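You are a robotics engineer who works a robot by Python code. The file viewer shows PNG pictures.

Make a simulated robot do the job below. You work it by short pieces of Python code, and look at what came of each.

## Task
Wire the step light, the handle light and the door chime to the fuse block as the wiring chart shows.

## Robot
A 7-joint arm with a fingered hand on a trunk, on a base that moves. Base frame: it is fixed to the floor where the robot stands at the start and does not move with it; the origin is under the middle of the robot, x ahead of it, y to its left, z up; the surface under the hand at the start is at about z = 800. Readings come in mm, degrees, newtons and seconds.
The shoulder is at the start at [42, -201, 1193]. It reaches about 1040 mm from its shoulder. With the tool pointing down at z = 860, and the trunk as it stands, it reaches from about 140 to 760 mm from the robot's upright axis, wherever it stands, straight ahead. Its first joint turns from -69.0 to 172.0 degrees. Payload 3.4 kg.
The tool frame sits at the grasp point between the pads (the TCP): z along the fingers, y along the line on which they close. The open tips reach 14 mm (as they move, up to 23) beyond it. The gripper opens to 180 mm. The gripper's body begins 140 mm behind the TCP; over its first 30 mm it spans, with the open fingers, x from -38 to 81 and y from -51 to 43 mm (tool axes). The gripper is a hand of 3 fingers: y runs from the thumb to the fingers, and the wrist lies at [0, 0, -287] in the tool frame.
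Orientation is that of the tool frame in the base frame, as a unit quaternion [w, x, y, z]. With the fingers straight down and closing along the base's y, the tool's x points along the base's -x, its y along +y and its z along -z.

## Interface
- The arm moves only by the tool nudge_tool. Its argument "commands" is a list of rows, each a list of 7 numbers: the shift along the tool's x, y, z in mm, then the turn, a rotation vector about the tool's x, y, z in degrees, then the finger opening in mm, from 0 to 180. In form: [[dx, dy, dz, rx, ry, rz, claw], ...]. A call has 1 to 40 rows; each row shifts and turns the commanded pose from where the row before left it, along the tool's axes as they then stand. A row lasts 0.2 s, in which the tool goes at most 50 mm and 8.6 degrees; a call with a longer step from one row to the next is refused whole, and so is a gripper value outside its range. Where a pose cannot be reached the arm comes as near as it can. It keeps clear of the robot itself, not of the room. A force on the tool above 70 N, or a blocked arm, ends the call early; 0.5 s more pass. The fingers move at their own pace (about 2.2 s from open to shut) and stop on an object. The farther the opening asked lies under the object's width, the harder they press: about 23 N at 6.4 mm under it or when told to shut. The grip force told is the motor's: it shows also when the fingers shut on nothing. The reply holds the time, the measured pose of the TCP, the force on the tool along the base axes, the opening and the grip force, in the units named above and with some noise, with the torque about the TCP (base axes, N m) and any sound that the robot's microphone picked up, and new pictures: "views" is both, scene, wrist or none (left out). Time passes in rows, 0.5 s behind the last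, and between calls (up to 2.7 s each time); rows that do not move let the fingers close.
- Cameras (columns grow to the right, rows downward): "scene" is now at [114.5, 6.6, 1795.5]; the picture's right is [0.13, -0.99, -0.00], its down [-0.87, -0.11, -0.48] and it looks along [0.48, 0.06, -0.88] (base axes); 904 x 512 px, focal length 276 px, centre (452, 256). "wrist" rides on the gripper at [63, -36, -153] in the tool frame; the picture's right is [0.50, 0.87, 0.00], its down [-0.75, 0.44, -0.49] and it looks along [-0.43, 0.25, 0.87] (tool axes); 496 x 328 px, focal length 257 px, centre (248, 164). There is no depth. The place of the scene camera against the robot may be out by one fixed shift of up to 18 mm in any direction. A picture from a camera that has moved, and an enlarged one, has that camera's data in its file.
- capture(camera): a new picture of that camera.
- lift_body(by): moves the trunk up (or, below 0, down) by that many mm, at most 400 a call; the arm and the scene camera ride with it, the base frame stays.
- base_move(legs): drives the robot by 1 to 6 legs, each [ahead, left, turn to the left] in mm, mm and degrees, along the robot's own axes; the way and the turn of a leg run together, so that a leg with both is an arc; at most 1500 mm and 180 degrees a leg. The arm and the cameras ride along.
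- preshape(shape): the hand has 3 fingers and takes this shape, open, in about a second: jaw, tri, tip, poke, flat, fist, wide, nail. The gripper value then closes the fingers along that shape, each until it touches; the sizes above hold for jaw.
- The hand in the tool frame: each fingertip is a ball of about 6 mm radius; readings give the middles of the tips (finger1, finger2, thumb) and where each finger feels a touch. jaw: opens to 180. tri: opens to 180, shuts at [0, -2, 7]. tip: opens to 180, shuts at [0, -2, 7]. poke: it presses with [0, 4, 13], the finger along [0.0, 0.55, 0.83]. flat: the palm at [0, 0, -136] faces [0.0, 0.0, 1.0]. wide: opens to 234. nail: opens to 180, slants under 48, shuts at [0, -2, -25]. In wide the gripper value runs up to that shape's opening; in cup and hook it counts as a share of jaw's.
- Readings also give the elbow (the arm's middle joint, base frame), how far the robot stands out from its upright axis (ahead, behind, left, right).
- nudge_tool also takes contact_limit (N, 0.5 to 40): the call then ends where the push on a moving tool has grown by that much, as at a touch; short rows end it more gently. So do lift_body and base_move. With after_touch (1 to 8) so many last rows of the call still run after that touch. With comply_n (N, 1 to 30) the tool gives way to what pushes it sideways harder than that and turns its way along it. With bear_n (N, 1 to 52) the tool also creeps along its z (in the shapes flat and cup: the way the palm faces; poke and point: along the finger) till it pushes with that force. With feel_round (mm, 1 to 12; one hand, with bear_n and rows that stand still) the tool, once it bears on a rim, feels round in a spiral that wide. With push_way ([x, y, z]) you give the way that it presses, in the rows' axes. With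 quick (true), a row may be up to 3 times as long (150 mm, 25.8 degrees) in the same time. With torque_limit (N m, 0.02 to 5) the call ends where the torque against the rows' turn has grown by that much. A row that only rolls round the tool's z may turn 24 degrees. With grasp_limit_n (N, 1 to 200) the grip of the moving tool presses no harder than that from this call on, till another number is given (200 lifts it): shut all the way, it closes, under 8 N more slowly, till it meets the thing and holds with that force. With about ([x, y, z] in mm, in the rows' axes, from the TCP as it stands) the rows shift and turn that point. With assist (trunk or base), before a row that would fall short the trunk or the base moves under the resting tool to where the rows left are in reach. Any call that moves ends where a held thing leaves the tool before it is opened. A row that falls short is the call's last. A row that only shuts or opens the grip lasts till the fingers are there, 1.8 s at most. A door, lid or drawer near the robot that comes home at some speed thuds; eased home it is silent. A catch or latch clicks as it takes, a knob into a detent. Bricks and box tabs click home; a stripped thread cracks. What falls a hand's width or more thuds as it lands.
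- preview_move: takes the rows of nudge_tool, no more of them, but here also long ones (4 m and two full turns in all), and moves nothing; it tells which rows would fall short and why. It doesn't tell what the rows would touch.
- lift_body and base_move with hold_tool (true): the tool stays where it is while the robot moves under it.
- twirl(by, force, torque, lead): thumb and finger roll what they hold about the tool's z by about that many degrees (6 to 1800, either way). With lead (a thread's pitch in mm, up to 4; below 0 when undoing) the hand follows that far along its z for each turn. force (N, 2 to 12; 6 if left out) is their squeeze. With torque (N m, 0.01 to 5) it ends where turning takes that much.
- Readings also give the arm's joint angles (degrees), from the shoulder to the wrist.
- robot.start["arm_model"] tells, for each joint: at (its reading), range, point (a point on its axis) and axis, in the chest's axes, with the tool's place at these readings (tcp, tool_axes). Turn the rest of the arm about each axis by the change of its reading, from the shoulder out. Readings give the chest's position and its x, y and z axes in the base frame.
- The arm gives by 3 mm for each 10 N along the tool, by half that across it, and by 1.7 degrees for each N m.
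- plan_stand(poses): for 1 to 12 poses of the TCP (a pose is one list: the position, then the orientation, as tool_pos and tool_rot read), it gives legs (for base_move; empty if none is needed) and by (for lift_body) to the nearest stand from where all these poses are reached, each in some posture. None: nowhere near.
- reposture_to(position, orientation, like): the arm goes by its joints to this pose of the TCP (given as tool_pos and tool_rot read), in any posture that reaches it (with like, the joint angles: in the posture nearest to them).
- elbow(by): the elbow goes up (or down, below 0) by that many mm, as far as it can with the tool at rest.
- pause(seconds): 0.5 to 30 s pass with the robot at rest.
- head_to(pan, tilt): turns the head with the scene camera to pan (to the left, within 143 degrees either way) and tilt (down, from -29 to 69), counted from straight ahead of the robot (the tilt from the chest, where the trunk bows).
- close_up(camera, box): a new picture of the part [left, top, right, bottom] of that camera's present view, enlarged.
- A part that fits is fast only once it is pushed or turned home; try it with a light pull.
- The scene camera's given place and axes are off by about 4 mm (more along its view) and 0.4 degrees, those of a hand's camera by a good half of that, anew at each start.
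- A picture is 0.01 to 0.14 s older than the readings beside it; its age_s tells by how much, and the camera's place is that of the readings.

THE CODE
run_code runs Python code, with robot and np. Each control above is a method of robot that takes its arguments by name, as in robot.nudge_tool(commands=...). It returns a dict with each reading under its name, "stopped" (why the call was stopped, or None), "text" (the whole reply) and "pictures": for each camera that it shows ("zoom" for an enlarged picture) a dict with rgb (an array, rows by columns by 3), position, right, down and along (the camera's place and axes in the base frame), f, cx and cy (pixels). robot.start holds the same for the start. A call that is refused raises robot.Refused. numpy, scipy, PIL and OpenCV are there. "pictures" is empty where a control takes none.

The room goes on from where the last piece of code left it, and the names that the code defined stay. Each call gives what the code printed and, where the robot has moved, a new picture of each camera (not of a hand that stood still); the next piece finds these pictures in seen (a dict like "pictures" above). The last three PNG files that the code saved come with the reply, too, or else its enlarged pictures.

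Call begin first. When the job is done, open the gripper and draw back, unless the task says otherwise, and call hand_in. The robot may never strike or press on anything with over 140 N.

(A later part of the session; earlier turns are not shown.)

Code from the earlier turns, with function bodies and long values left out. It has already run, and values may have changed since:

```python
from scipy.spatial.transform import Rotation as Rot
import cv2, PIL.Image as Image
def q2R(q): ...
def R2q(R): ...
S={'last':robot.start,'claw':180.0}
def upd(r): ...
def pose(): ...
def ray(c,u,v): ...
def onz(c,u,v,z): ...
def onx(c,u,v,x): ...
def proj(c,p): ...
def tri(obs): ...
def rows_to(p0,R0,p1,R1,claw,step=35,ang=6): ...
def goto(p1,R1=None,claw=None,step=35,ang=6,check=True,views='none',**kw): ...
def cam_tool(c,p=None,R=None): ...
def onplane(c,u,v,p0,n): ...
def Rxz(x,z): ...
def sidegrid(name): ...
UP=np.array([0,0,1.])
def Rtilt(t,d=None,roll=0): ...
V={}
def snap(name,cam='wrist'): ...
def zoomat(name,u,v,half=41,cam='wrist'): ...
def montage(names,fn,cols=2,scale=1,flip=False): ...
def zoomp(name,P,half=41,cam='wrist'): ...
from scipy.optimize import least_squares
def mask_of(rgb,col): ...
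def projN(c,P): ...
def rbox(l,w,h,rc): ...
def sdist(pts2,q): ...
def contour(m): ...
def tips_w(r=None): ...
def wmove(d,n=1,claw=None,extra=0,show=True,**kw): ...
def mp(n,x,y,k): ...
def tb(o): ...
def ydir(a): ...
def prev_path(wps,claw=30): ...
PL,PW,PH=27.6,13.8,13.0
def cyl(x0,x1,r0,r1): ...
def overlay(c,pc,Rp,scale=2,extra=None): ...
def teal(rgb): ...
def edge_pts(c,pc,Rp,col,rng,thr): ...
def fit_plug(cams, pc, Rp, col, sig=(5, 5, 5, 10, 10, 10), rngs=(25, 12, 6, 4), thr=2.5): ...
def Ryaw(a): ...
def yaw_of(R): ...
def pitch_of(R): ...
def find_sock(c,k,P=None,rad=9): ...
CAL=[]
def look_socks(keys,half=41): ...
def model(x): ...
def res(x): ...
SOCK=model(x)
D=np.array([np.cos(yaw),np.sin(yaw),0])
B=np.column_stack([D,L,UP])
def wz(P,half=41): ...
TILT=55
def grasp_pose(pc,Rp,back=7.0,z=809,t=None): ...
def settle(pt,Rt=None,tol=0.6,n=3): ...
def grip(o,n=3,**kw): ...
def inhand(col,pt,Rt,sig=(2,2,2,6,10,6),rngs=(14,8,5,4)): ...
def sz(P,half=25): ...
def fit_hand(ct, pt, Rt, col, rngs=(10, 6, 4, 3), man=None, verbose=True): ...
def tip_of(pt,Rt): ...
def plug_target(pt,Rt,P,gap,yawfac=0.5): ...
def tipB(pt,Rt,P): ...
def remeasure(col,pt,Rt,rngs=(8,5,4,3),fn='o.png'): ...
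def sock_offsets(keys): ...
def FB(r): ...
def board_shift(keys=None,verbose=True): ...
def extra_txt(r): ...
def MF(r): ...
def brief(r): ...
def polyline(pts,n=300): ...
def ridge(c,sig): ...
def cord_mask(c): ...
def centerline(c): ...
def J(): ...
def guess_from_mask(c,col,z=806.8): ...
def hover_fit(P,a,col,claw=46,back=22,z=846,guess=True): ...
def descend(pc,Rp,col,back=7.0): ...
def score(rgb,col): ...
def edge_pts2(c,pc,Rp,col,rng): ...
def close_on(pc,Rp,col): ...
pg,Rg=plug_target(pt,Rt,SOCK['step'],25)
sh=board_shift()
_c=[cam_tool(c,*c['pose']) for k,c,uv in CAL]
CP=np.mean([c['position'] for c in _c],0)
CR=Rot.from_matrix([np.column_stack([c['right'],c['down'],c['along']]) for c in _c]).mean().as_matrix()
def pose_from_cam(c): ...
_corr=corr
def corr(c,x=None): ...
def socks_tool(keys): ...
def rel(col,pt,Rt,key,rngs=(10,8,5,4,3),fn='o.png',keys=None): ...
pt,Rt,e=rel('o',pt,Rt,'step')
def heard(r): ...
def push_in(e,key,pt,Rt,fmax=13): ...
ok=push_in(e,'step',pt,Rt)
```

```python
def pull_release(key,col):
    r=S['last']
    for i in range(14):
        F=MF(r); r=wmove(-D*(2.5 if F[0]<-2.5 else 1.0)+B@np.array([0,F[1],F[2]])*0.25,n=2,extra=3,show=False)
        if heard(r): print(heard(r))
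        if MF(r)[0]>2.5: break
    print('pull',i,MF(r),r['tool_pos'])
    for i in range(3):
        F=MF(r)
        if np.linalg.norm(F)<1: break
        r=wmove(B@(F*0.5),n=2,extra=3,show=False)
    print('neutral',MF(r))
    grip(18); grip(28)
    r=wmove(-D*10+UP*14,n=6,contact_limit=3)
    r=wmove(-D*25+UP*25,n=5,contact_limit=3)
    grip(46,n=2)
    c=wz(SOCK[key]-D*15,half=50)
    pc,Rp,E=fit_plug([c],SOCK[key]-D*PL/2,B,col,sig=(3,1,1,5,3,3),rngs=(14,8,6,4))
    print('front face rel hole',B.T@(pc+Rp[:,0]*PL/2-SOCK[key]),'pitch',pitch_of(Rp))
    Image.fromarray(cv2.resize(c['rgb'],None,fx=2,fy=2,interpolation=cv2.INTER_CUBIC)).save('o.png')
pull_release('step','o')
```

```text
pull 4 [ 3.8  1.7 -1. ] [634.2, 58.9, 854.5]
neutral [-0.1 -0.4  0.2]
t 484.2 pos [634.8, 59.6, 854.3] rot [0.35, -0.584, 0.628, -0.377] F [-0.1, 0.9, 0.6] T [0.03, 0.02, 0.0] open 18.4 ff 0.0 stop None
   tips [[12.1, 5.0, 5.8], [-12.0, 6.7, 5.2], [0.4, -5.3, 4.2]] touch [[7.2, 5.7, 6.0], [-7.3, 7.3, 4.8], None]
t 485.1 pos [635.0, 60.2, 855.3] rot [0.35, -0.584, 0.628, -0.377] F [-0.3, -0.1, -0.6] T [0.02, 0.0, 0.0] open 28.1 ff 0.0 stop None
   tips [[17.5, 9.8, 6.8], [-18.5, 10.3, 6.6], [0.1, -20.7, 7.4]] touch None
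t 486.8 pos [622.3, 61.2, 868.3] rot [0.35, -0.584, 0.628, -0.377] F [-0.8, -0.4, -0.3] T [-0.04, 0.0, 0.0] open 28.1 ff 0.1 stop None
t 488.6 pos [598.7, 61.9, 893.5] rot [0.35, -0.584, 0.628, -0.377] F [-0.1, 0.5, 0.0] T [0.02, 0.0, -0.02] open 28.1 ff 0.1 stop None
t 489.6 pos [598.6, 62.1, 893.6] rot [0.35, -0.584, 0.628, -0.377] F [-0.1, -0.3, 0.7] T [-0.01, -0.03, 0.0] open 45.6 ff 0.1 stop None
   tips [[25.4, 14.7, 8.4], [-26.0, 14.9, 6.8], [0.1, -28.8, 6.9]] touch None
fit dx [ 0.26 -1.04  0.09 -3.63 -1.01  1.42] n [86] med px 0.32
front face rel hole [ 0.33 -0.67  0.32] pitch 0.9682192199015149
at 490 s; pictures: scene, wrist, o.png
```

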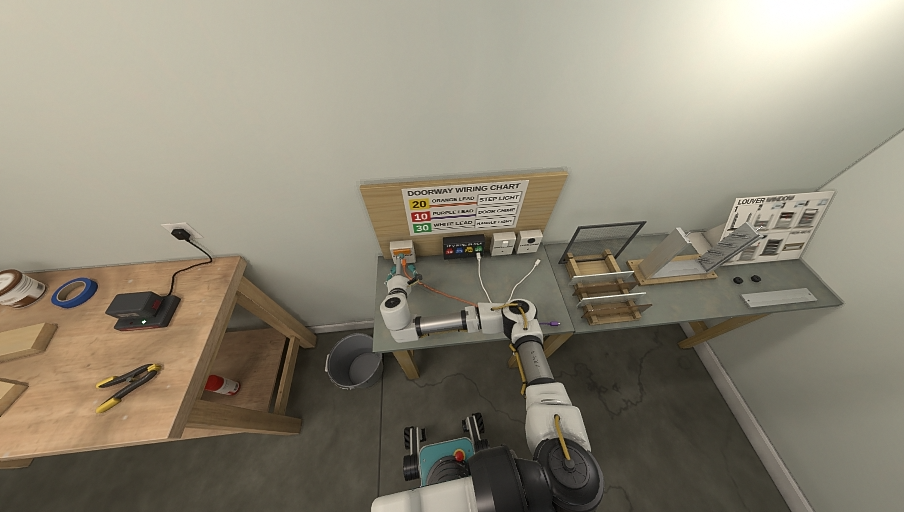

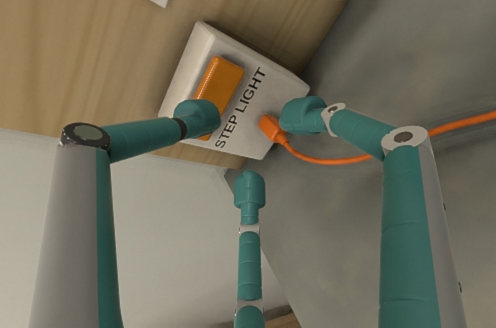

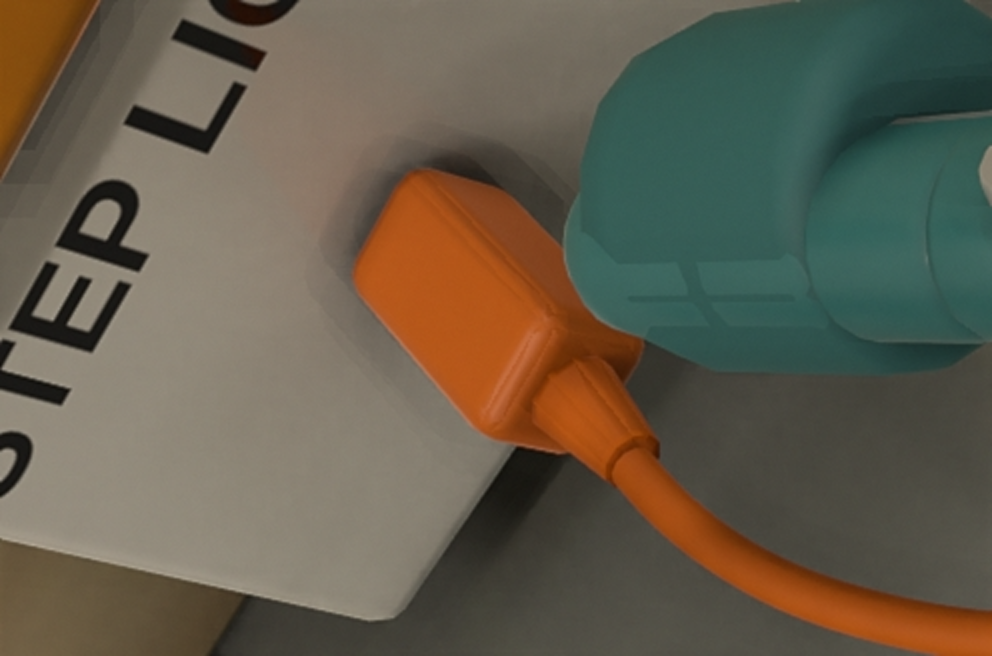

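```python
r=goto([560,40,950],step=15)
r=upd(robot.elbow(by=120)); J()
r=goto([510,-150,950],Rtilt(55,ydir(-20),-90),step=25,ang=4); J()
r=goto([440,-300,920],Rtilt(55,ydir(-90),-90),step=20,ang=4); J()
a=corr(snap('t')); print(guess_from_mask(a,'o'))
```

```text
t 491.2 pos [561.9, 41.3, 950.7] rot [0.351, -0.583, 0.63, -0.375] F [-1.3, 0.1, 0.4] T [0.04, 0.0, -0.01] open 45.6 ff 0.1 stop None
   J [91.1, 18.6, -112.2, 112.8, 17.7, -90.1, -67.1] elbow [284.2, -297.2, 1160.1]
t 494.6 pos [508.0, -150.7, 949.3] rot [0.266, -0.509, 0.725, -0.379] F [-0.7, 0.4, -1.0] T [0.01, 0.0, 0.01] open 45.6 ff 0.0 stop None
   J [93.1, 39.6, -111.2, 130.0, 24.5, -98.5, -64.0] elbow [226.4, -423.7, 1175.9]
t 498.7 pos [439.5, -299.7, 920.5] rot [-0.002, 0.002, 0.888, -0.46] F [-0.7, -0.3, -0.4] T [0.03, -0.03, 0.02] open 45.6 ff 0.0 stop None
   J [104.5, 26.7, -120.9, 105.5, 79.5, -116.0, -13.8] elbow [263.6, -347.4, 1238.6]
[ 390.48 -376.34  806.8 ]
at 499 s; pictures: scene, wrist
```

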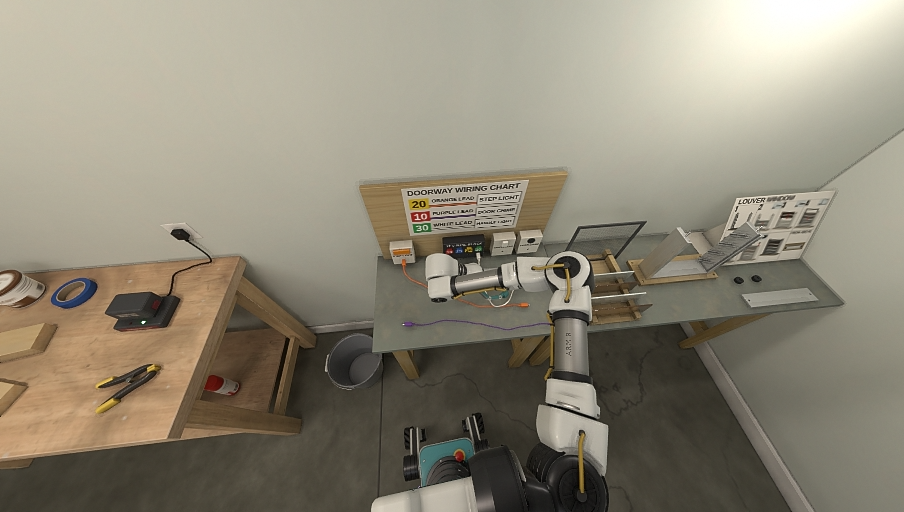

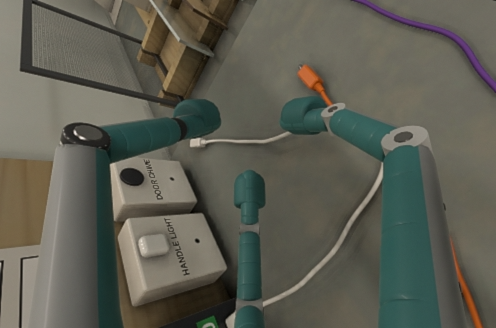

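```python
r=goto([400,-350,880],step=15); J()
pc,Rp=hover_fit([390,-384],-97,'o')
```

```text
t 500.4 pos [400.1, -349.9, 880.9] rot [-0.002, 0.001, 0.888, -0.46] F [0.2, 0.0, 0.2] T [-0.02, 0.0, -0.02] open 45.6 ff 0.2 stop None
   J [108.4, 30.5, -133.0, 113.6, 78.5, -107.0, -8.7] elbow [248.8, -374.4, 1257.0]
t 501.6 pos [394.0, -362.5, 847.5] rot [-0.027, 0.054, 0.884, -0.463] F [0.1, 0.3, -0.2] T [-0.02, 0.03, 0.01] open 45.6 ff 0.1 stop None
   J [103.8, 30.0, -133.0, 107.5, 80.1, -106.3, -6.1] elbow [254.8, -375.0, 1229.9]
fit dx [-0.18 -6.81 -0.    0.    0.   -1.1 ] n [103] med px 1.32
[ 389.49 -379.57  806.8 ] -98.09628476135234
at 502 s; pictures: scene, wrist, o.png
```

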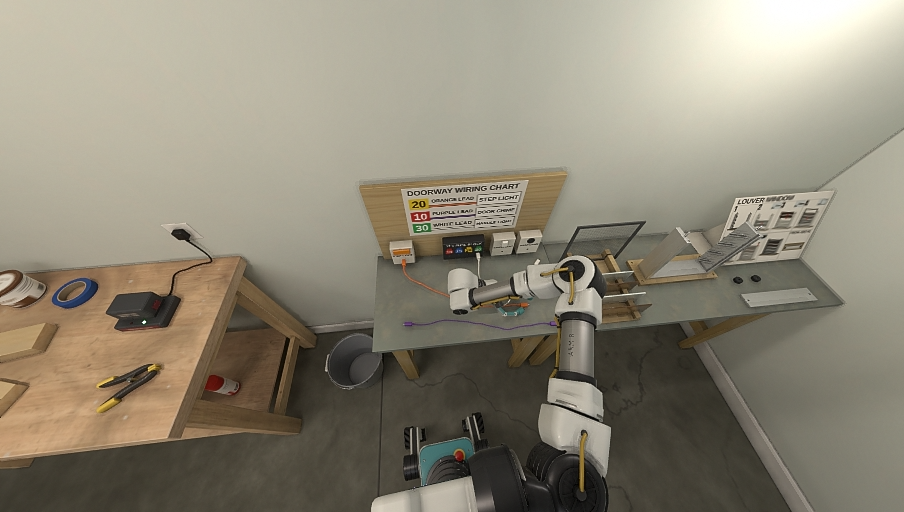

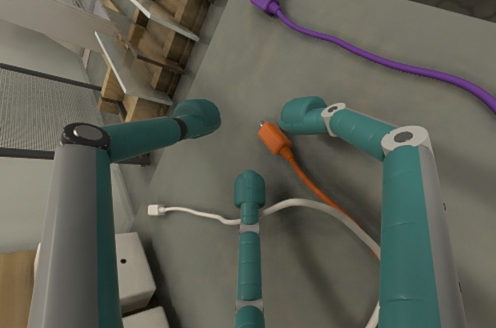

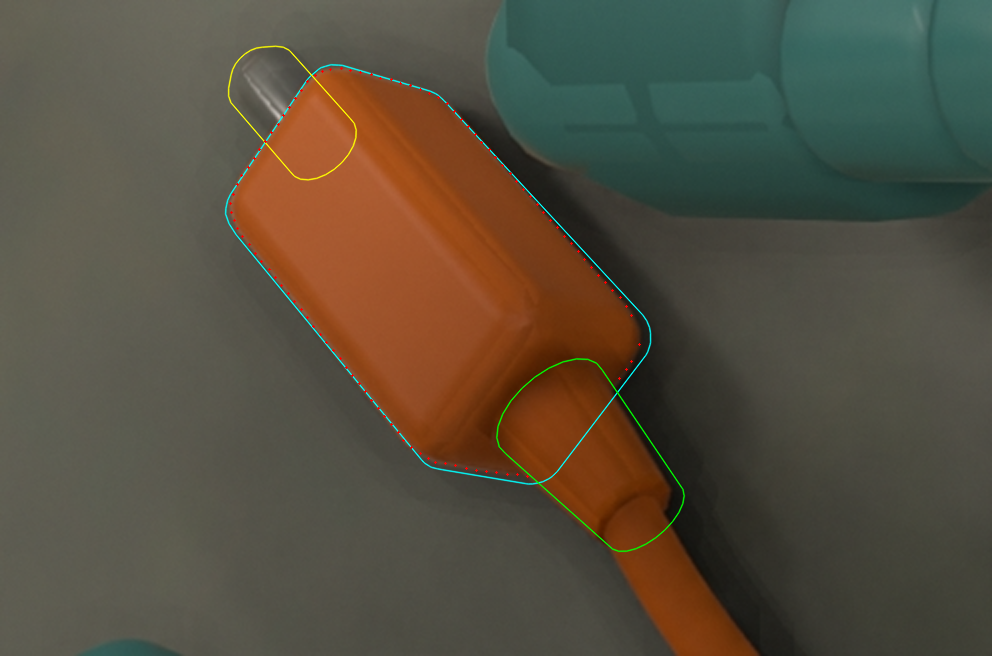

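```python
c=zoomat('t',340,225,70); Image.fromarray(cv2.resize(c['rgb'],None,fx=2,fy=2)).save('o2.png')
pc,Rp=descend(pc,Rp,'o',back=7.5)
```

```text
t 503.1 pos [389.3, -371.2, 829.5] rot [-0.033, 0.062, 0.884, -0.462] F [0.5, -0.8, 0.0] T [0.03, 0.01, 0.0] open 25.6 ff 0.1 stop None
t 504.4 pos [391.9, -372.3, 832.0] rot [-0.03, 0.063, 0.886, -0.457] F [-0.4, -0.1, -0.2] T [-0.02, 0.0, -0.03] open 27.9 ff 0.1 stop None
t 508.2 pos [391.0, -371.1, 818.4] rot [-0.03, 0.063, 0.886, -0.457] F [0.0, 0.7, 2.1] T [-0.04, 0.01, 0.0] open 27.6 ff 0.1 stop stopped in row 16: the force on the tool changed by as much as was asked; the commanded pose now lies on the row's line, as far along as the tool got
[[22.0, 15.8, 9.8], [-15.7, 15.0, 13.9], None]
fit dx [ 0.03  0.43 -0.    0.    0.   -0.28] n [94] med px 1.1
[ 389.51 -379.13  806.8 ] -98.3787561124935
tips in plug frame [[ -8.45 -16.85  -0.59]
 [ -8.42  17.75  -0.25]
 [  9.27  -0.44  23.49]]
at 508 s; pictures: scene, wrist, o2.png, o.png
```

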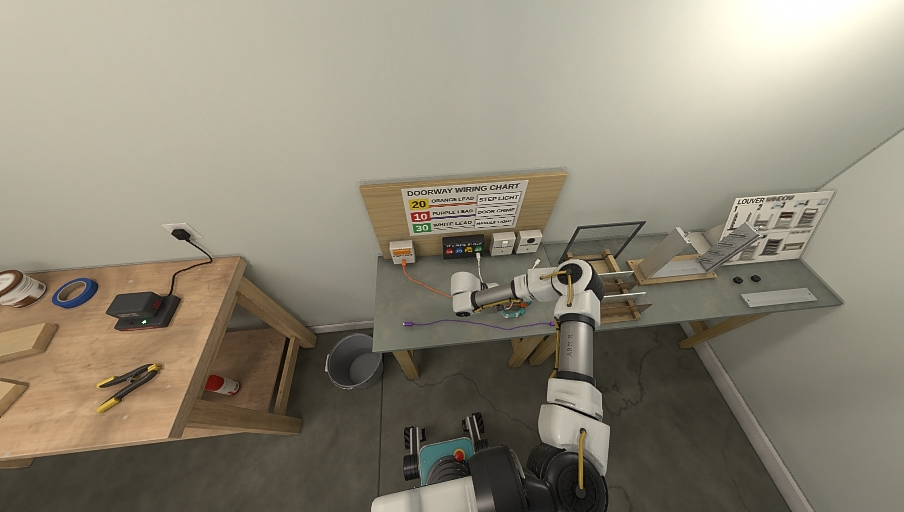

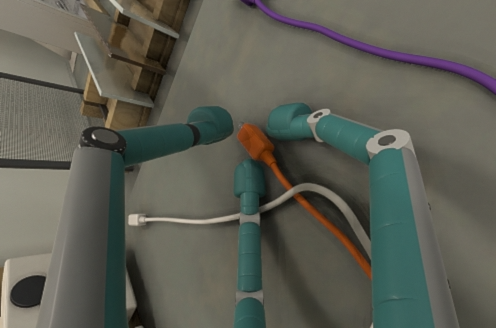

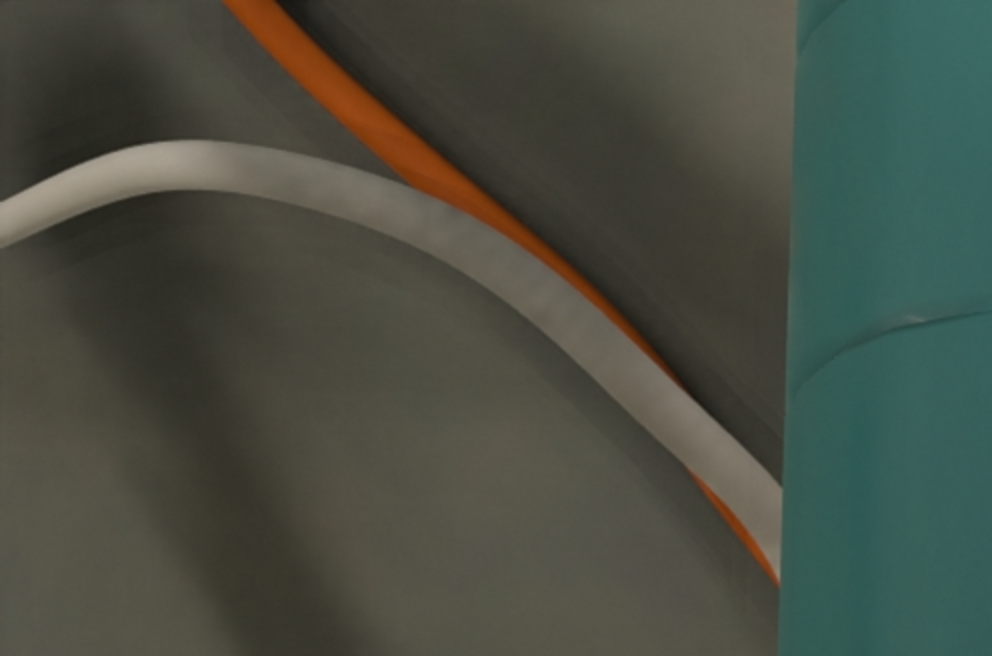

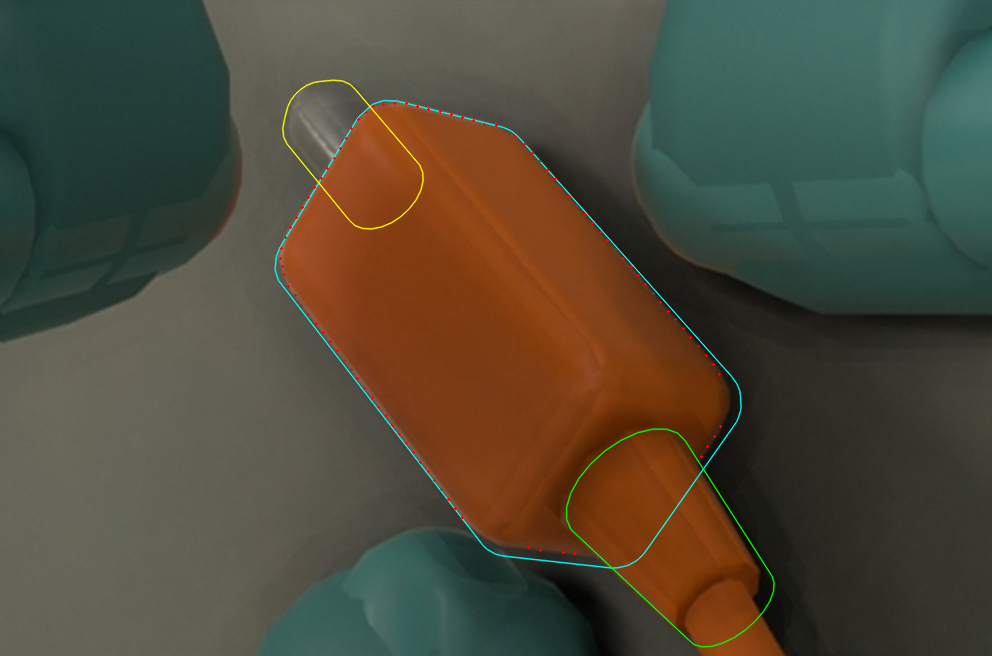

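```python
def close_only(pc):
    grip(20); wmove([0,0,-0.8],n=1); grip(12); r=grip(6.5)
    p,R=pose(); pt=R.T@(pc-p)+[0,1,2.5]; pt[0]=0
    t=np.radians(TILT); Rn=Rxz([0,-np.cos(t),np.sin(t)],[0,-np.sin(t),-np.cos(t)])
    return pt,Rn@Rot.from_euler('y',5,degrees=True).as_matrix()
pt,Rt=close_only(pc)
r=wmove([-10,0,12],n=4)
r=goto([325,-345,835],step=5); J()
a=corr(snap('t'))
s=sz(np.array([450,-250,820.]),half=85); Image.fromarray(s['rgb']).save('o.png')
```

```text
t 509.5 pos [391.0, -371.5, 818.0] rot [-0.03, 0.063, 0.886, -0.457] F [-0.2, -0.1, 0.5] T [0.0, -0.02, 0.01] open 20.4 ff 0.1 stop None
   tips [[15.5, 8.2, 8.1], [-14.2, 9.2, 7.3], [0.2, -16.9, 7.7]] touch None
t 510.0 pos [392.5, -370.9, 818.0] rot [-0.03, 0.063, 0.886, -0.457] F [0.9, -0.1, 1.3] T [0.05, 0.01, -0.03] open 20.2 ff 0.1 stop None
t 511.5 pos [392.5, -371.0, 817.5] rot [-0.03, 0.063, 0.886, -0.457] F [0.1, 1.5, 0.4] T [-0.01, -0.02, 0.03] open 14.1 ff 7.6 stop None
   tips [[10.9, 3.0, 5.9], [-11.8, 2.6, 6.2], [-0.4, -6.9, 4.3]] touch [[7.3, 3.1, 6.0], [-6.3, 3.0, 5.6], [-0.1, -3.9, 6.8]]
t 512.2 pos [392.4, -370.9, 816.4] rot [-0.03, 0.063, 0.886, -0.457] F [0.1, -0.8, 0.2] T [0.01, 0.02, 0.02] open 12.5 ff 22.2 stop None
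   tips [[10.4, 2.9, 4.9], [-10.6, 2.0, 6.2], [0.3, -4.7, 3.1]] touch [[6.7, 2.9, 6.3], [-7.8, 2.3, 6.8], [-0.3, -2.8, 6.1]]
t 513.6 pos [380.3, -370.1, 828.5] rot [-0.03, 0.063, 0.886, -0.457] F [0.9, -0.3, 0.5] T [-0.02, 0.0, 0.02] open 12.5 ff 22.6 stop None
t 516.6 pos [325.9, -345.7, 836.6] rot [-0.029, 0.063, 0.886, -0.458] F [0.0, 0.7, 0.6] T [0.01, 0.01, 0.01] open 12.5 ff 22.8 stop None
   J [102.6, 32.7, -131.5, 119.1, 81.9, -109.0, 5.4] elbow [246.4, -390.8, 1221.6]
at 517 s; pictures: scene, wrist, o.png
```

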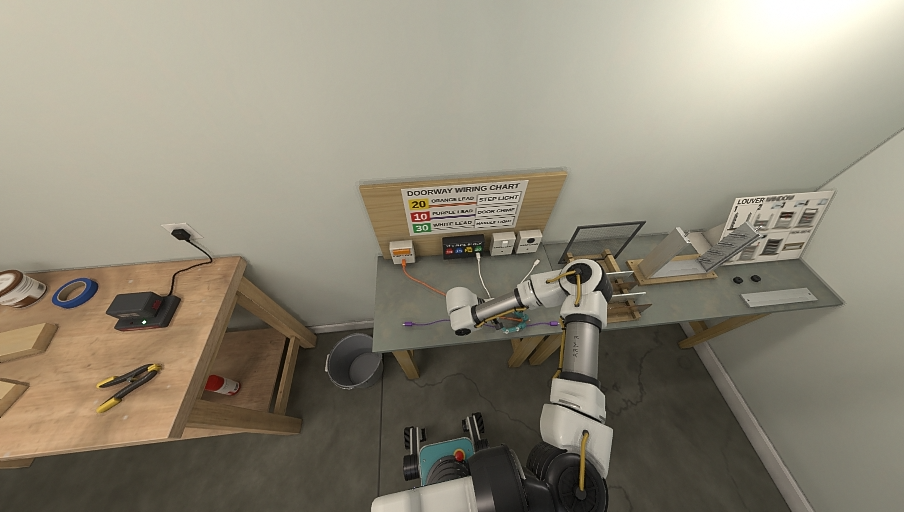

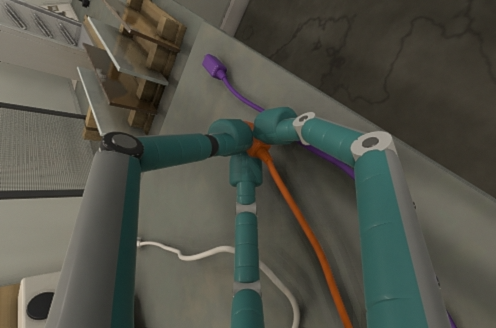

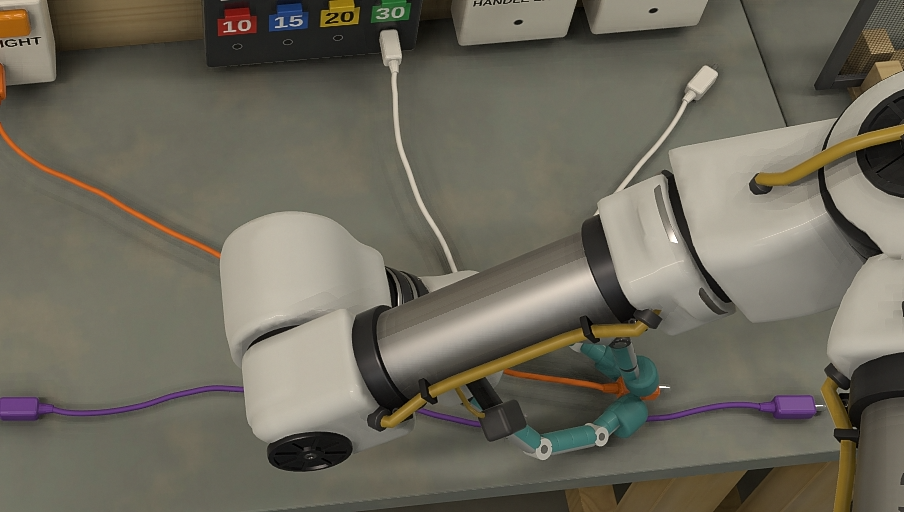

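```python
r=goto([360,-325,890],Rtilt(55,ydir(-90),-90),step=8,ang=3); J()
r=goto([470,-260,895],Rtilt(58,ydir(-50),-90),step=10,ang=3); J()
r=goto([560,-202,872],Rtilt(62,D,-90),step=10,ang=3); J()
pt,Rt=remeasure('o',pt,Rt,rngs=(16,12,10,8,6,4,3))
s=sz(np.array([500,-150,820.]),half=85); Image.fromarray(s['rgb']).save('o2.png')
```

```text
t 518.9 pos [359.9, -324.9, 890.0] rot [-0.003, 0.001, 0.887, -0.461] F [-0.2, 0.5, 0.1] T [0.0, 0.01, 0.0] open 12.5 ff 22.2 stop None
   J [107.5, 30.7, -129.6, 120.6, 81.7, -111.3, -1.7] elbow [251.4, -373.7, 1257.2]
t 522.2 pos [469.9, -257.9, 895.3] rot [0.167, -0.299, 0.822, -0.456] F [-0.3, -0.1, -0.4] T [0.01, -0.05, 0.0] open 12.5 ff 21.5 stop None
   J [109.9, 26.3, -140.4, 124.8, 48.4, -99.3, -23.5] elbow [252.8, -353.1, 1273.3]
t 526.0 pos [559.8, -204.6, 871.6] rot [0.354, -0.585, 0.625, -0.377] F [0.6, -0.8, 1.3] T [0.0, 0.0, -0.01] open 11.4 ff 18.8 stop None
   J [94.0, 50.3, -130.6, 118.7, -4.2, -66.6, -61.8] elbow [175.7, -481.8, 1170.2]
in hand [ 0.13  4.13 19.11] roll,pitch-down,yaw [ 0.44 -1.18 -1.15] n [68, 37] med px 0.46 pin tip [ 0.59 -9.45 37.67]
   world yaw-D -0.9 pitch 8.4
at 526 s; pictures: scene, wrist, o.png, o2.png
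```

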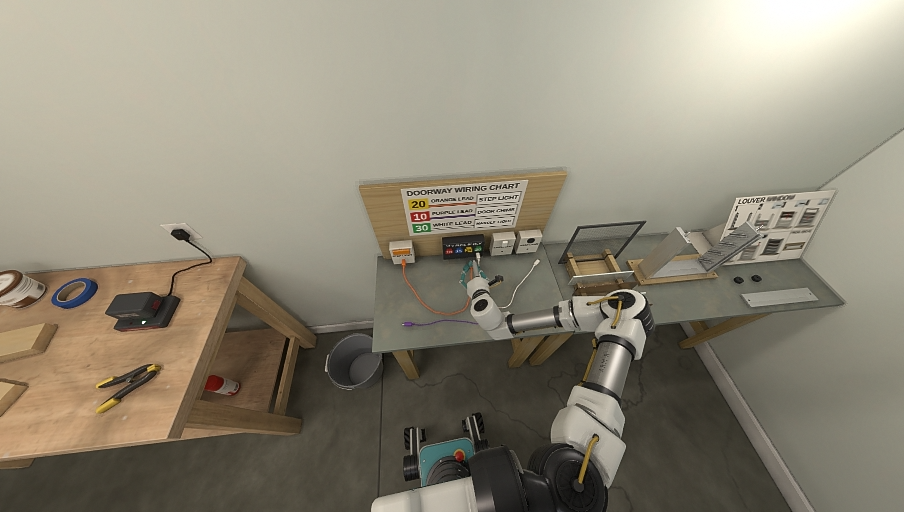

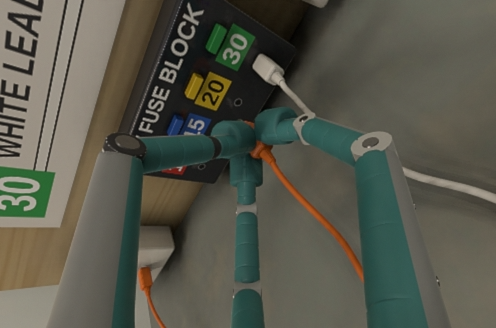

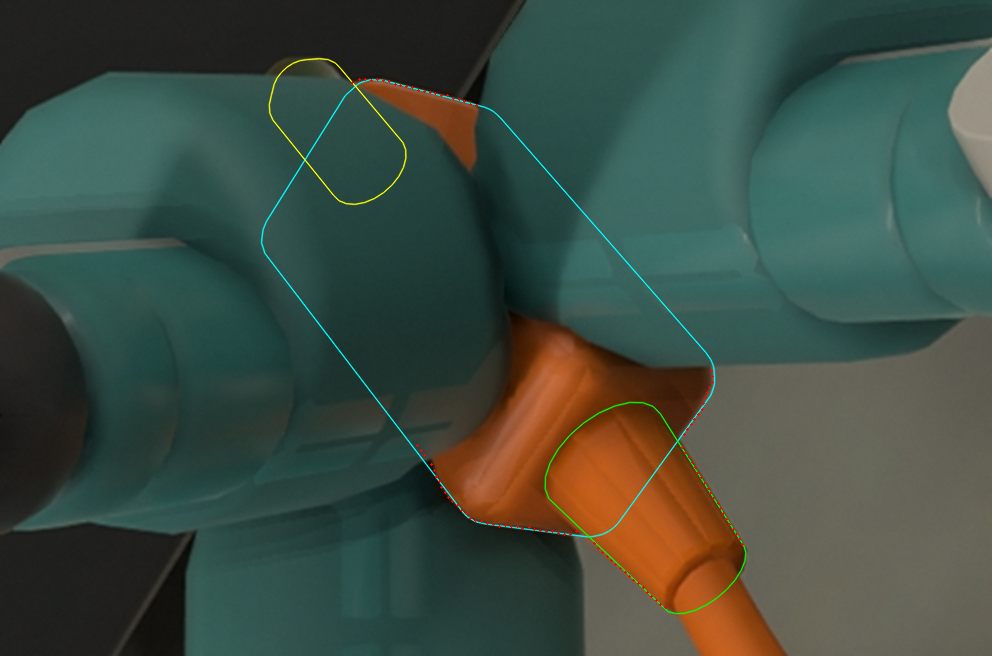

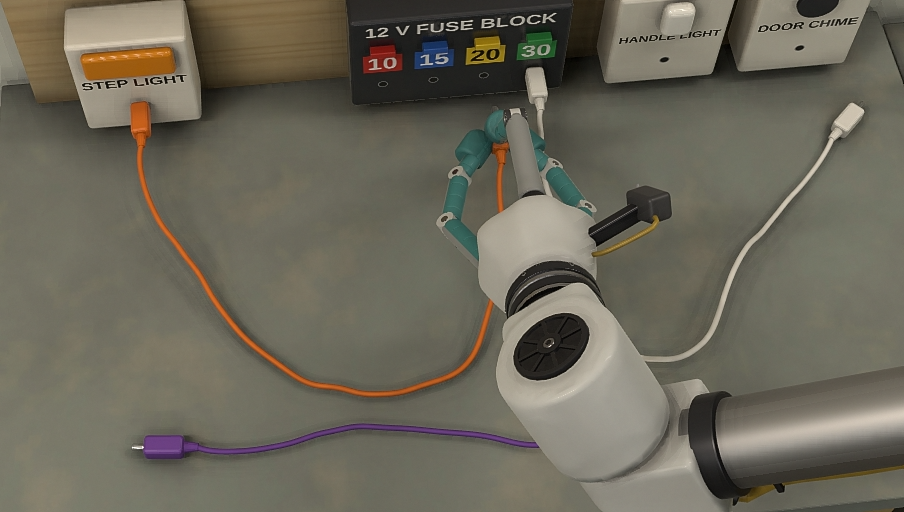

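```python
def line_up(col,pt,Rt,key):
    pg,Rg=plug_target(pt,Rt,SOCK[key],24)
    r=goto(pg,Rg,step=8,ang=2); wmove([0,0,0],n=2,show=False)
    pt,Rt,e=rel(col,pt,Rt,key)
    p,R=pose(); pg,Rg=plug_target(pt,Rt,SOCK[key],14)
    tipw=p+R@tip_of(pt,Rt)+B@(np.array([-14,0,0])-e)
    r=goto(tipw-Rg@tip_of(pt,Rt),Rg,step=3,ang=1,check=False); wmove([0,0,0],n=2,show=False)
    pt,Rt,e=rel(col,pt,Rt,key); print(S['last']['fingertips'])
    return pt,Rt,e
pt,Rt,e=line_up('o',pt,Rt,'f20')
```

```text
t 527.7 pos [581.2, -207.2, 857.6] rot [0.31, -0.609, 0.652, -0.33] F [-0.5, 0.1, -1.4] T [-0.02, 0.02, 0.0] open 10.5 ff 14.7 stop None
in hand [ 0.1   4.67 19.47] roll,pitch-down,yaw [ 0.52  0.99 -1.12] n [69, 33] med px 0.47 pin tip [ 0.55 -8.19 38.53]
   world yaw-D -1.0 pitch -2.2
   sockets ['f20', 'f10'] shift [ 0.36 -0.66 -0.31] TIP-HOLE [-23.9    0.24  -0.9 ]
t 529.7 pos [591.0, -206.9, 856.3] rot [0.319, -0.607, 0.644, -0.339] F [-0.6, 0.6, -0.6] T [0.01, 0.02, 0.01] open 10.8 ff 15.4 stop None
in hand [ 0.37  4.68 19.05] roll,pitch-down,yaw [ 0.3   3.51 -0.83] n [69, 33] med px 0.48 pin tip [ 0.7  -7.33 38.66]
   world yaw-D -0.3 pitch -3.0
   sockets ['f20', 'f10'] shift [ 1.25 -0.49 -1.2 ] TIP-HOLE [-14.51  -0.06  -2.12]
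[[11.0, 3.4, 6.6], [-10.2, 3.6, 6.7], [0.6, -3.1, 3.8]]
at 531 s; pictures: scene, wrist, o.png
```

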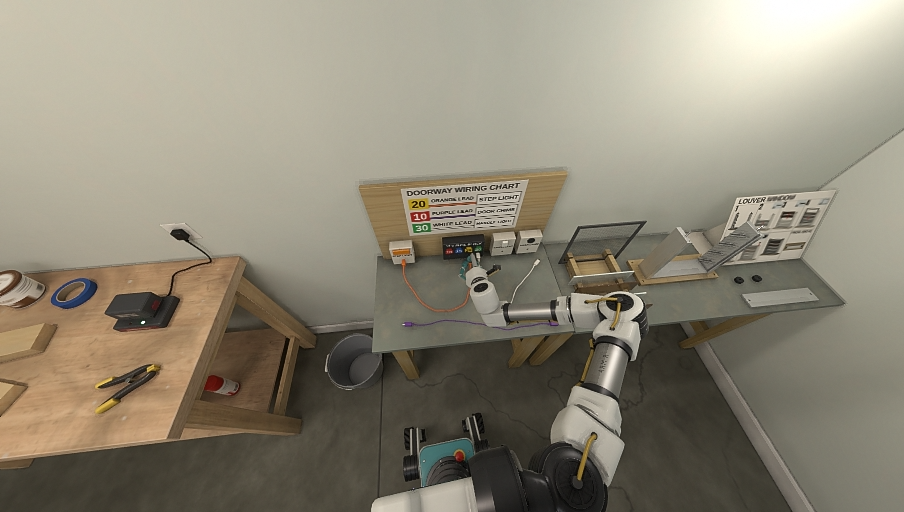

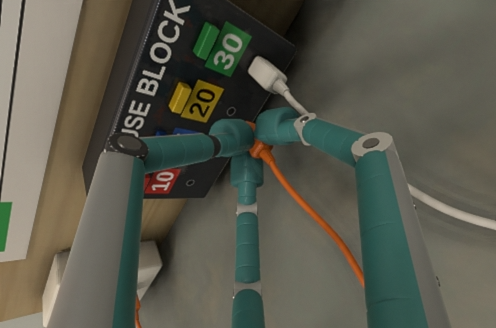

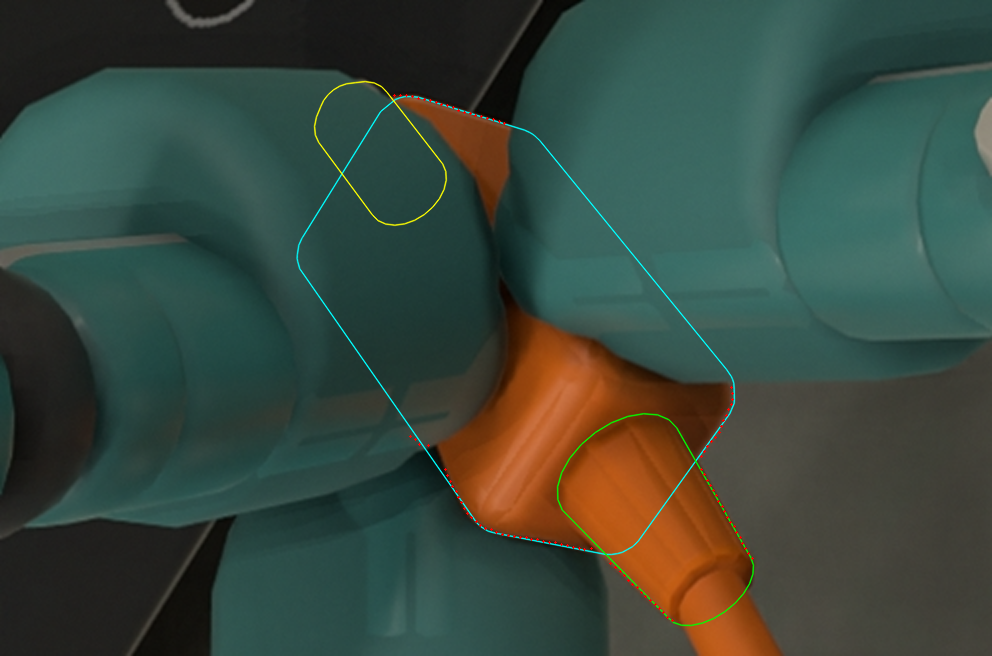

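```python
grip(4.5,n=2)
r=wmove(B@(np.array([-8,0,0])-e),n=3,extra=2)
pt,Rt,e=rel('o',pt,Rt,'f20',fn='o2.png')
if abs(e[1])<2.5 and abs(e[2])<2.5:
    ok=push_in(e,'f20',pt,Rt); print(ok)
    pt_,Rt_,e_=rel('o',pt,Rt,'f20')
```

```text
t 531.7 pos [590.9, -207.0, 856.2] rot [0.319, -0.607, 0.644, -0.339] F [0.2, -0.1, 0.1] T [0.01, 0.02, -0.01] open 10.2 ff 20.6 stop None
   tips [[9.5, 4.2, 7.7], [-10.2, 3.6, 6.7], [0.2, -2.5, 2.5]] touch [[7.1, 4.1, 6.9], [-6.9, 3.1, 7.4], [-0.6, 0.1, 5.0]]
t 533.3 pos [596.6, -206.9, 858.6] rot [0.319, -0.607, 0.644, -0.339] F [0.7, 0.5, -0.2] T [0.02, -0.01, 0.01] open 10.1 ff 19.6 stop None
in hand [ 0.21  5.1  19.46] roll,pitch-down,yaw [ 0.52  1.16 -0.99] n [66, 33] med px 0.42 pin tip [ 0.61 -7.71 38.56]
   world yaw-D -0.4 pitch -0.7
   sockets ['f20', 'f10'] shift [-0.76  0.29  0.74] TIP-HOLE [-8.48  0.2   0.21]
near [-5.2 -0.2  0.2]
touch [ 4.9 -0.1 -0.5] [-1.2  0.3 -1.1] True []
0 [3.6 0.1 0.9] [-2.7  0.2 -0.4] 9.4 []
1 [ 5.6 -0.2  0.2] [-4.7 -0.2  0.5] 9.5 []
2 [5.7 0.3 1.1] [-5.8  0.1  0.7] 9.7 []
3 [6.1 0.4 1.3] [-7.3  0.4  0.8] 9.7 []
4 [5.5 0.4 2.2] [-8.9  0.1  1.1] 9.7 []
5 [8.  0.3 1.6] [-10.7  -0.5   1.3] 9.9 []
6 [ 8.1  2.1 -0.2] [-11.2  -0.6   1.6] 9.9 []
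7 [11.5 -0.1  0. ] [-10.5  -0.7   1.7] 9.9 ['heard: snap']
8 [11.7 -0.1  1.8] [-10.5  -1.2   0.8] 10.0 []
9 [12.2 -0.2  1.3] [-13.   -1.5   1. ] 10.0 []
10 [12.3  0.6 -0.5] [-14.2  -1.5   1.1] 10.5 []
True
in hand [ 0.61  7.49 17.41] roll,pitch-down,yaw [ 1.14  3.17 -1.63] n [69, 25] med px 0.47 pin tip [ 1.25 -4.63 36.95]
   world yaw-D -0.9 pitch -2.7
   sockets ['f15', 'f10'] shift [-0.8   0.25 -0.36] TIP-HOLE [ 9.61  0.14 -1.2 ]
at 553 s; pictures: scene, wrist, o2.png, o.png
```

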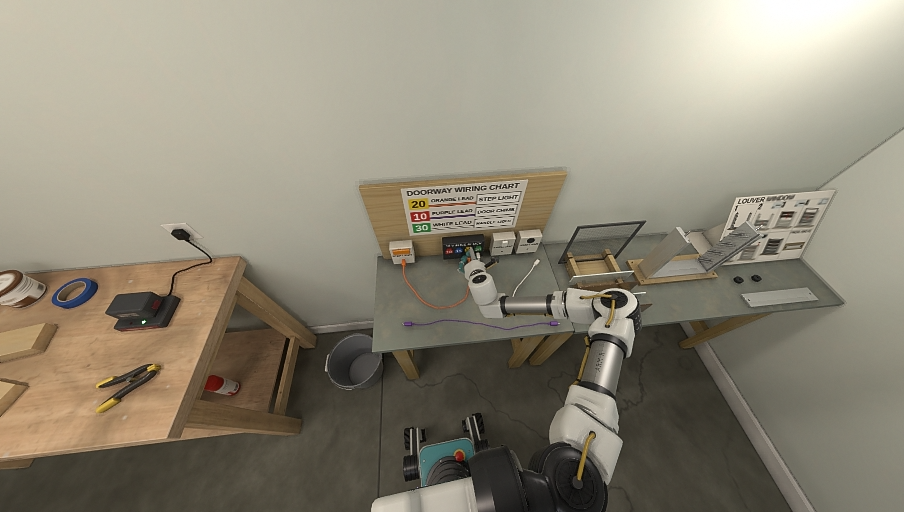

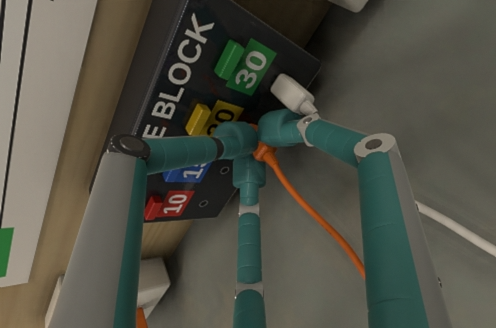

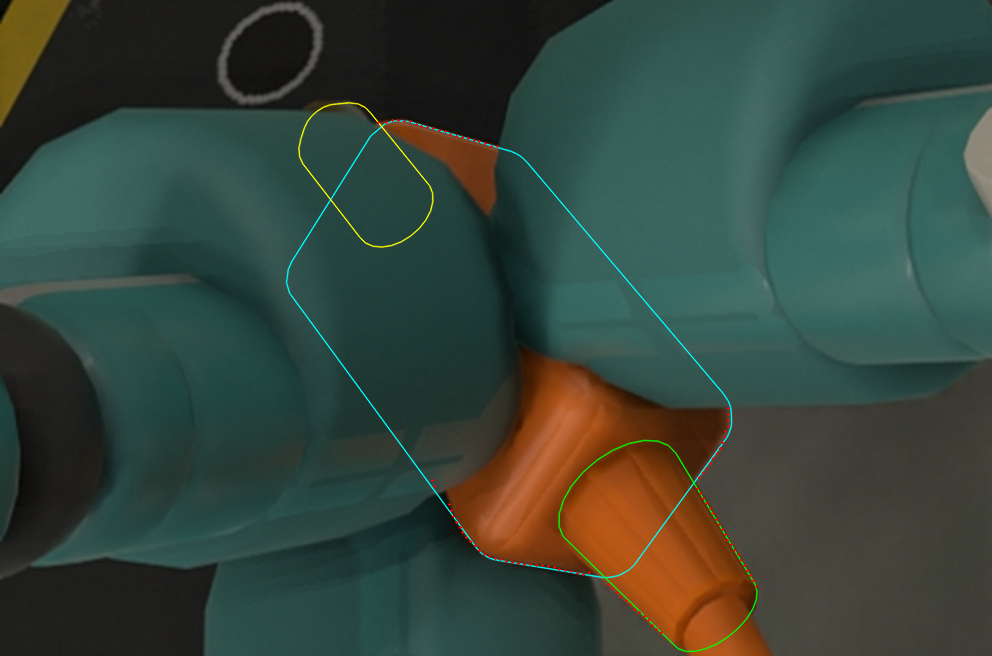

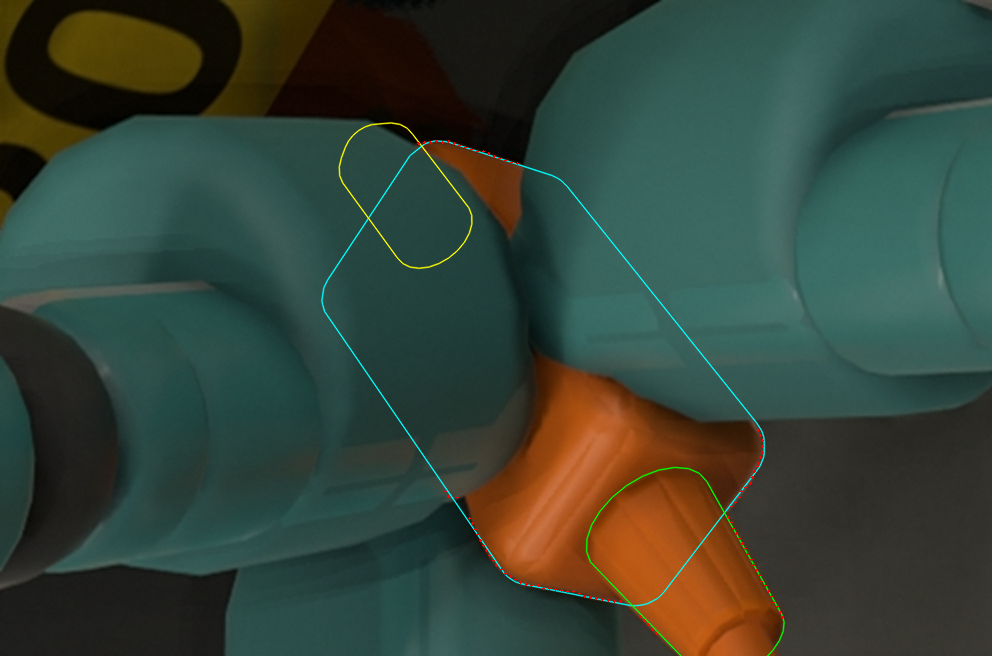

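```python
def pull_release(key,col,op=24):
    r=S['last']
    for i in range(14):
        F=MF(r); r=wmove(-D*(2.5 if F[0]<-2.5 else 1.0)+B@np.array([0,F[1],F[2]])*0.25,n=2,extra=3,show=False)
        if heard(r): print(heard(r))
        if MF(r)[0]>2.5: break
    print('pull',i,MF(r),r['tool_pos'])
    for i in range(3):
        F=MF(r)
        if np.linalg.norm(F)<1: break
        r=wmove(B@(F*0.5),n=2,extra=3,show=False)
    print('neutral',MF(r))
    grip(18); grip(op)
    r=wmove(-D*8+UP*14,n=6,contact_limit=3)
    if r['stopped']: return
    r=wmove(-D*25+UP*25,n=5,contact_limit=3)
    grip(60,n=2)
    c=wz(SOCK[key]-D*15,half=55)
    pc,Rp,E=fit_plug([c],SOCK[key]-D*PL/2,B,col,sig=(3,1,1,5,3,3),rngs=(14,8,6,4))
    print('front face rel hole',B.T@(pc+Rp[:,0]*PL/2-SOCK[key]),'pitch',pitch_of(Rp))
    Image.fromarray(cv2.resize(c['rgb'],None,fx=2,fy=2,interpolation=cv2.INTER_CUBIC)).save('o.png')
pull_release('f20','o',op=23)
```

```text
pull 5 [ 2.6 -0.4 -0.5] [616.0, -209.6, 858.1]
neutral [-0.4  1.   0.3]
t 566.6 pos [616.5, -209.9, 858.1] rot [0.322, -0.606, 0.643, -0.341] F [0.6, -0.6, -0.3] T [-0.04, -0.02, 0.01] open 18.0 ff 0.1 stop None
   tips [[13.7, 7.3, 6.7], [-13.4, 7.0, 6.8], [-0.2, -12.3, 6.4]] touch None
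t 567.5 pos [616.4, -209.7, 858.2] rot [0.321, -0.606, 0.642, -0.342] F [-0.1, 0.1, 0.6] T [-0.02, 0.02, 0.0] open 23.1 ff 0.0 stop None
   tips [[14.7, 8.8, 8.0], [-14.6, 8.5, 7.2], [0.2, -18.8, 7.1]] touch None
t 569.3 pos [608.5, -207.9, 871.8] rot [0.321, -0.606, 0.642, -0.342] F [1.2, 0.8, -0.5] T [0.01, 0.04, 0.03] open 22.7 ff 0.0 stop None
t 571.2 pos [583.4, -205.5, 895.9] rot [0.322, -0.606, 0.642, -0.341] F [0.2, -1.0, -0.2] T [-0.04, -0.01, -0.01] open 22.7 ff 0.0 stop None
t 572.4 pos [583.3, -205.5, 895.7] rot [0.322, -0.606, 0.642, -0.341] F [0.9, -0.1, 0.2] T [0.01, 0.03, -0.02] open 58.6 ff 0.1 stop None
   tips [[30.9, 18.5, 7.4], [-32.2, 17.7, 7.8], [-0.6, -36.2, 7.0]] touch None
fit dx [ 0.14  0.23  0.02  0.55  0.34 -0.12] n [106] med px 0.08
front face rel hole [ 0.12  0.21 -0.06] pitch -0.33891857123499525
at 572 s; pictures: scene, wrist, o.png
```

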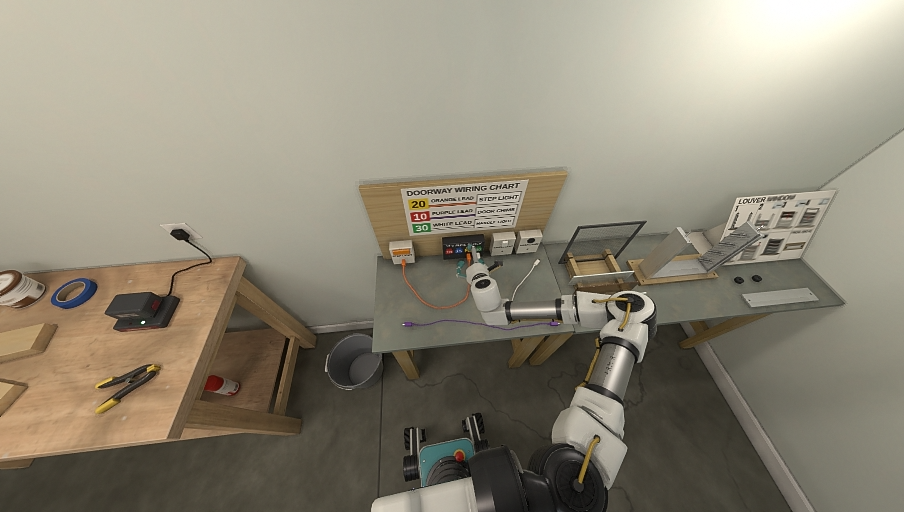

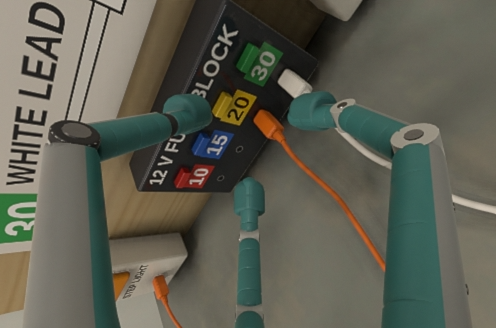

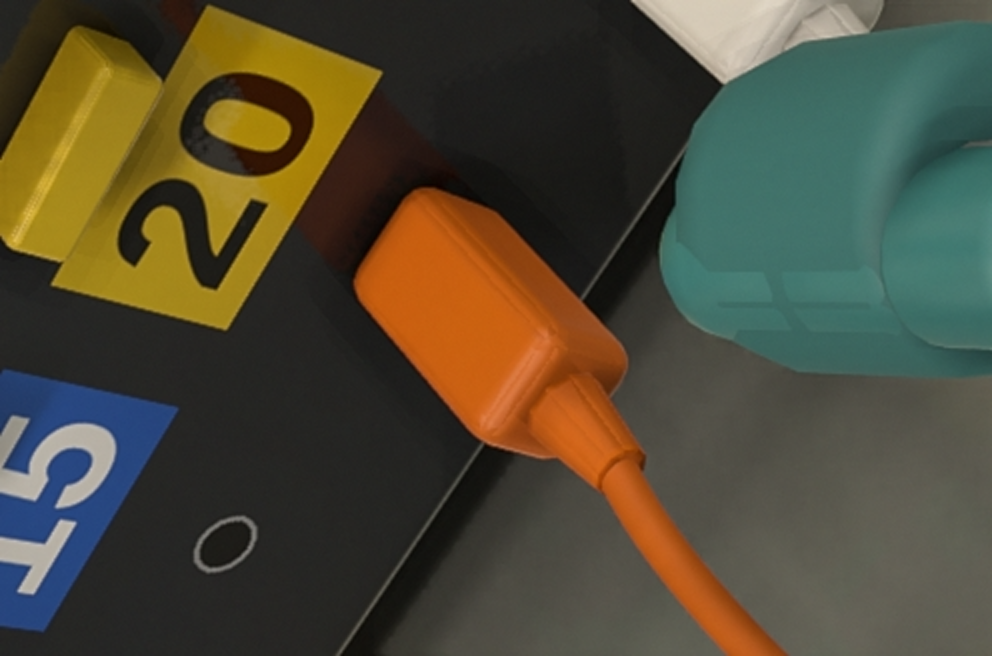

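```python
r=goto([540,-215,940],claw=42,step=15)
r=goto([530,-440,910],Rtilt(55,ydir(-48),-90),step=20,ang=4); J()
pc,Rp=hover_fit([568,-497],-47,'w',claw=42,guess=False)
```

```text
t 574.1 pos [541.6, -216.1, 941.0] rot [0.322, -0.606, 0.642, -0.341] F [-1.0, 1.1, -0.3] T [0.03, 0.0, 0.01] open 41.5 ff 0.1 stop None
t 577.1 pos [527.4, -438.9, 909.8] rot [0.165, -0.32, 0.828, -0.429] F [0.2, -0.4, 0.0] T [0.01, -0.02, 0.01] open 41.5 ff 0.0 stop None
   J [95.5, 59.5, -117.7, 116.7, 26.5, -89.6, -60.9] elbow [129.5, -519.5, 1182.4]
t 578.7 pos [555.2, -482.2, 845.6] rot [0.166, -0.323, 0.824, -0.434] F [-0.4, 0.1, -0.7] T [0.02, 0.02, 0.01] open 41.5 ff 0.1 stop None
   J [89.8, 58.5, -120.5, 105.2, 21.0, -78.9, -59.1] elbow [132.1, -512.7, 1158.0]
fit dx [ 1.9   0.04 -0.    0.    0.   -4.45] n [107] med px 0.81
[ 569.9  -496.96  806.8 ] -51.445444780518734
at 579 s; pictures: scene, wrist, o.png
```

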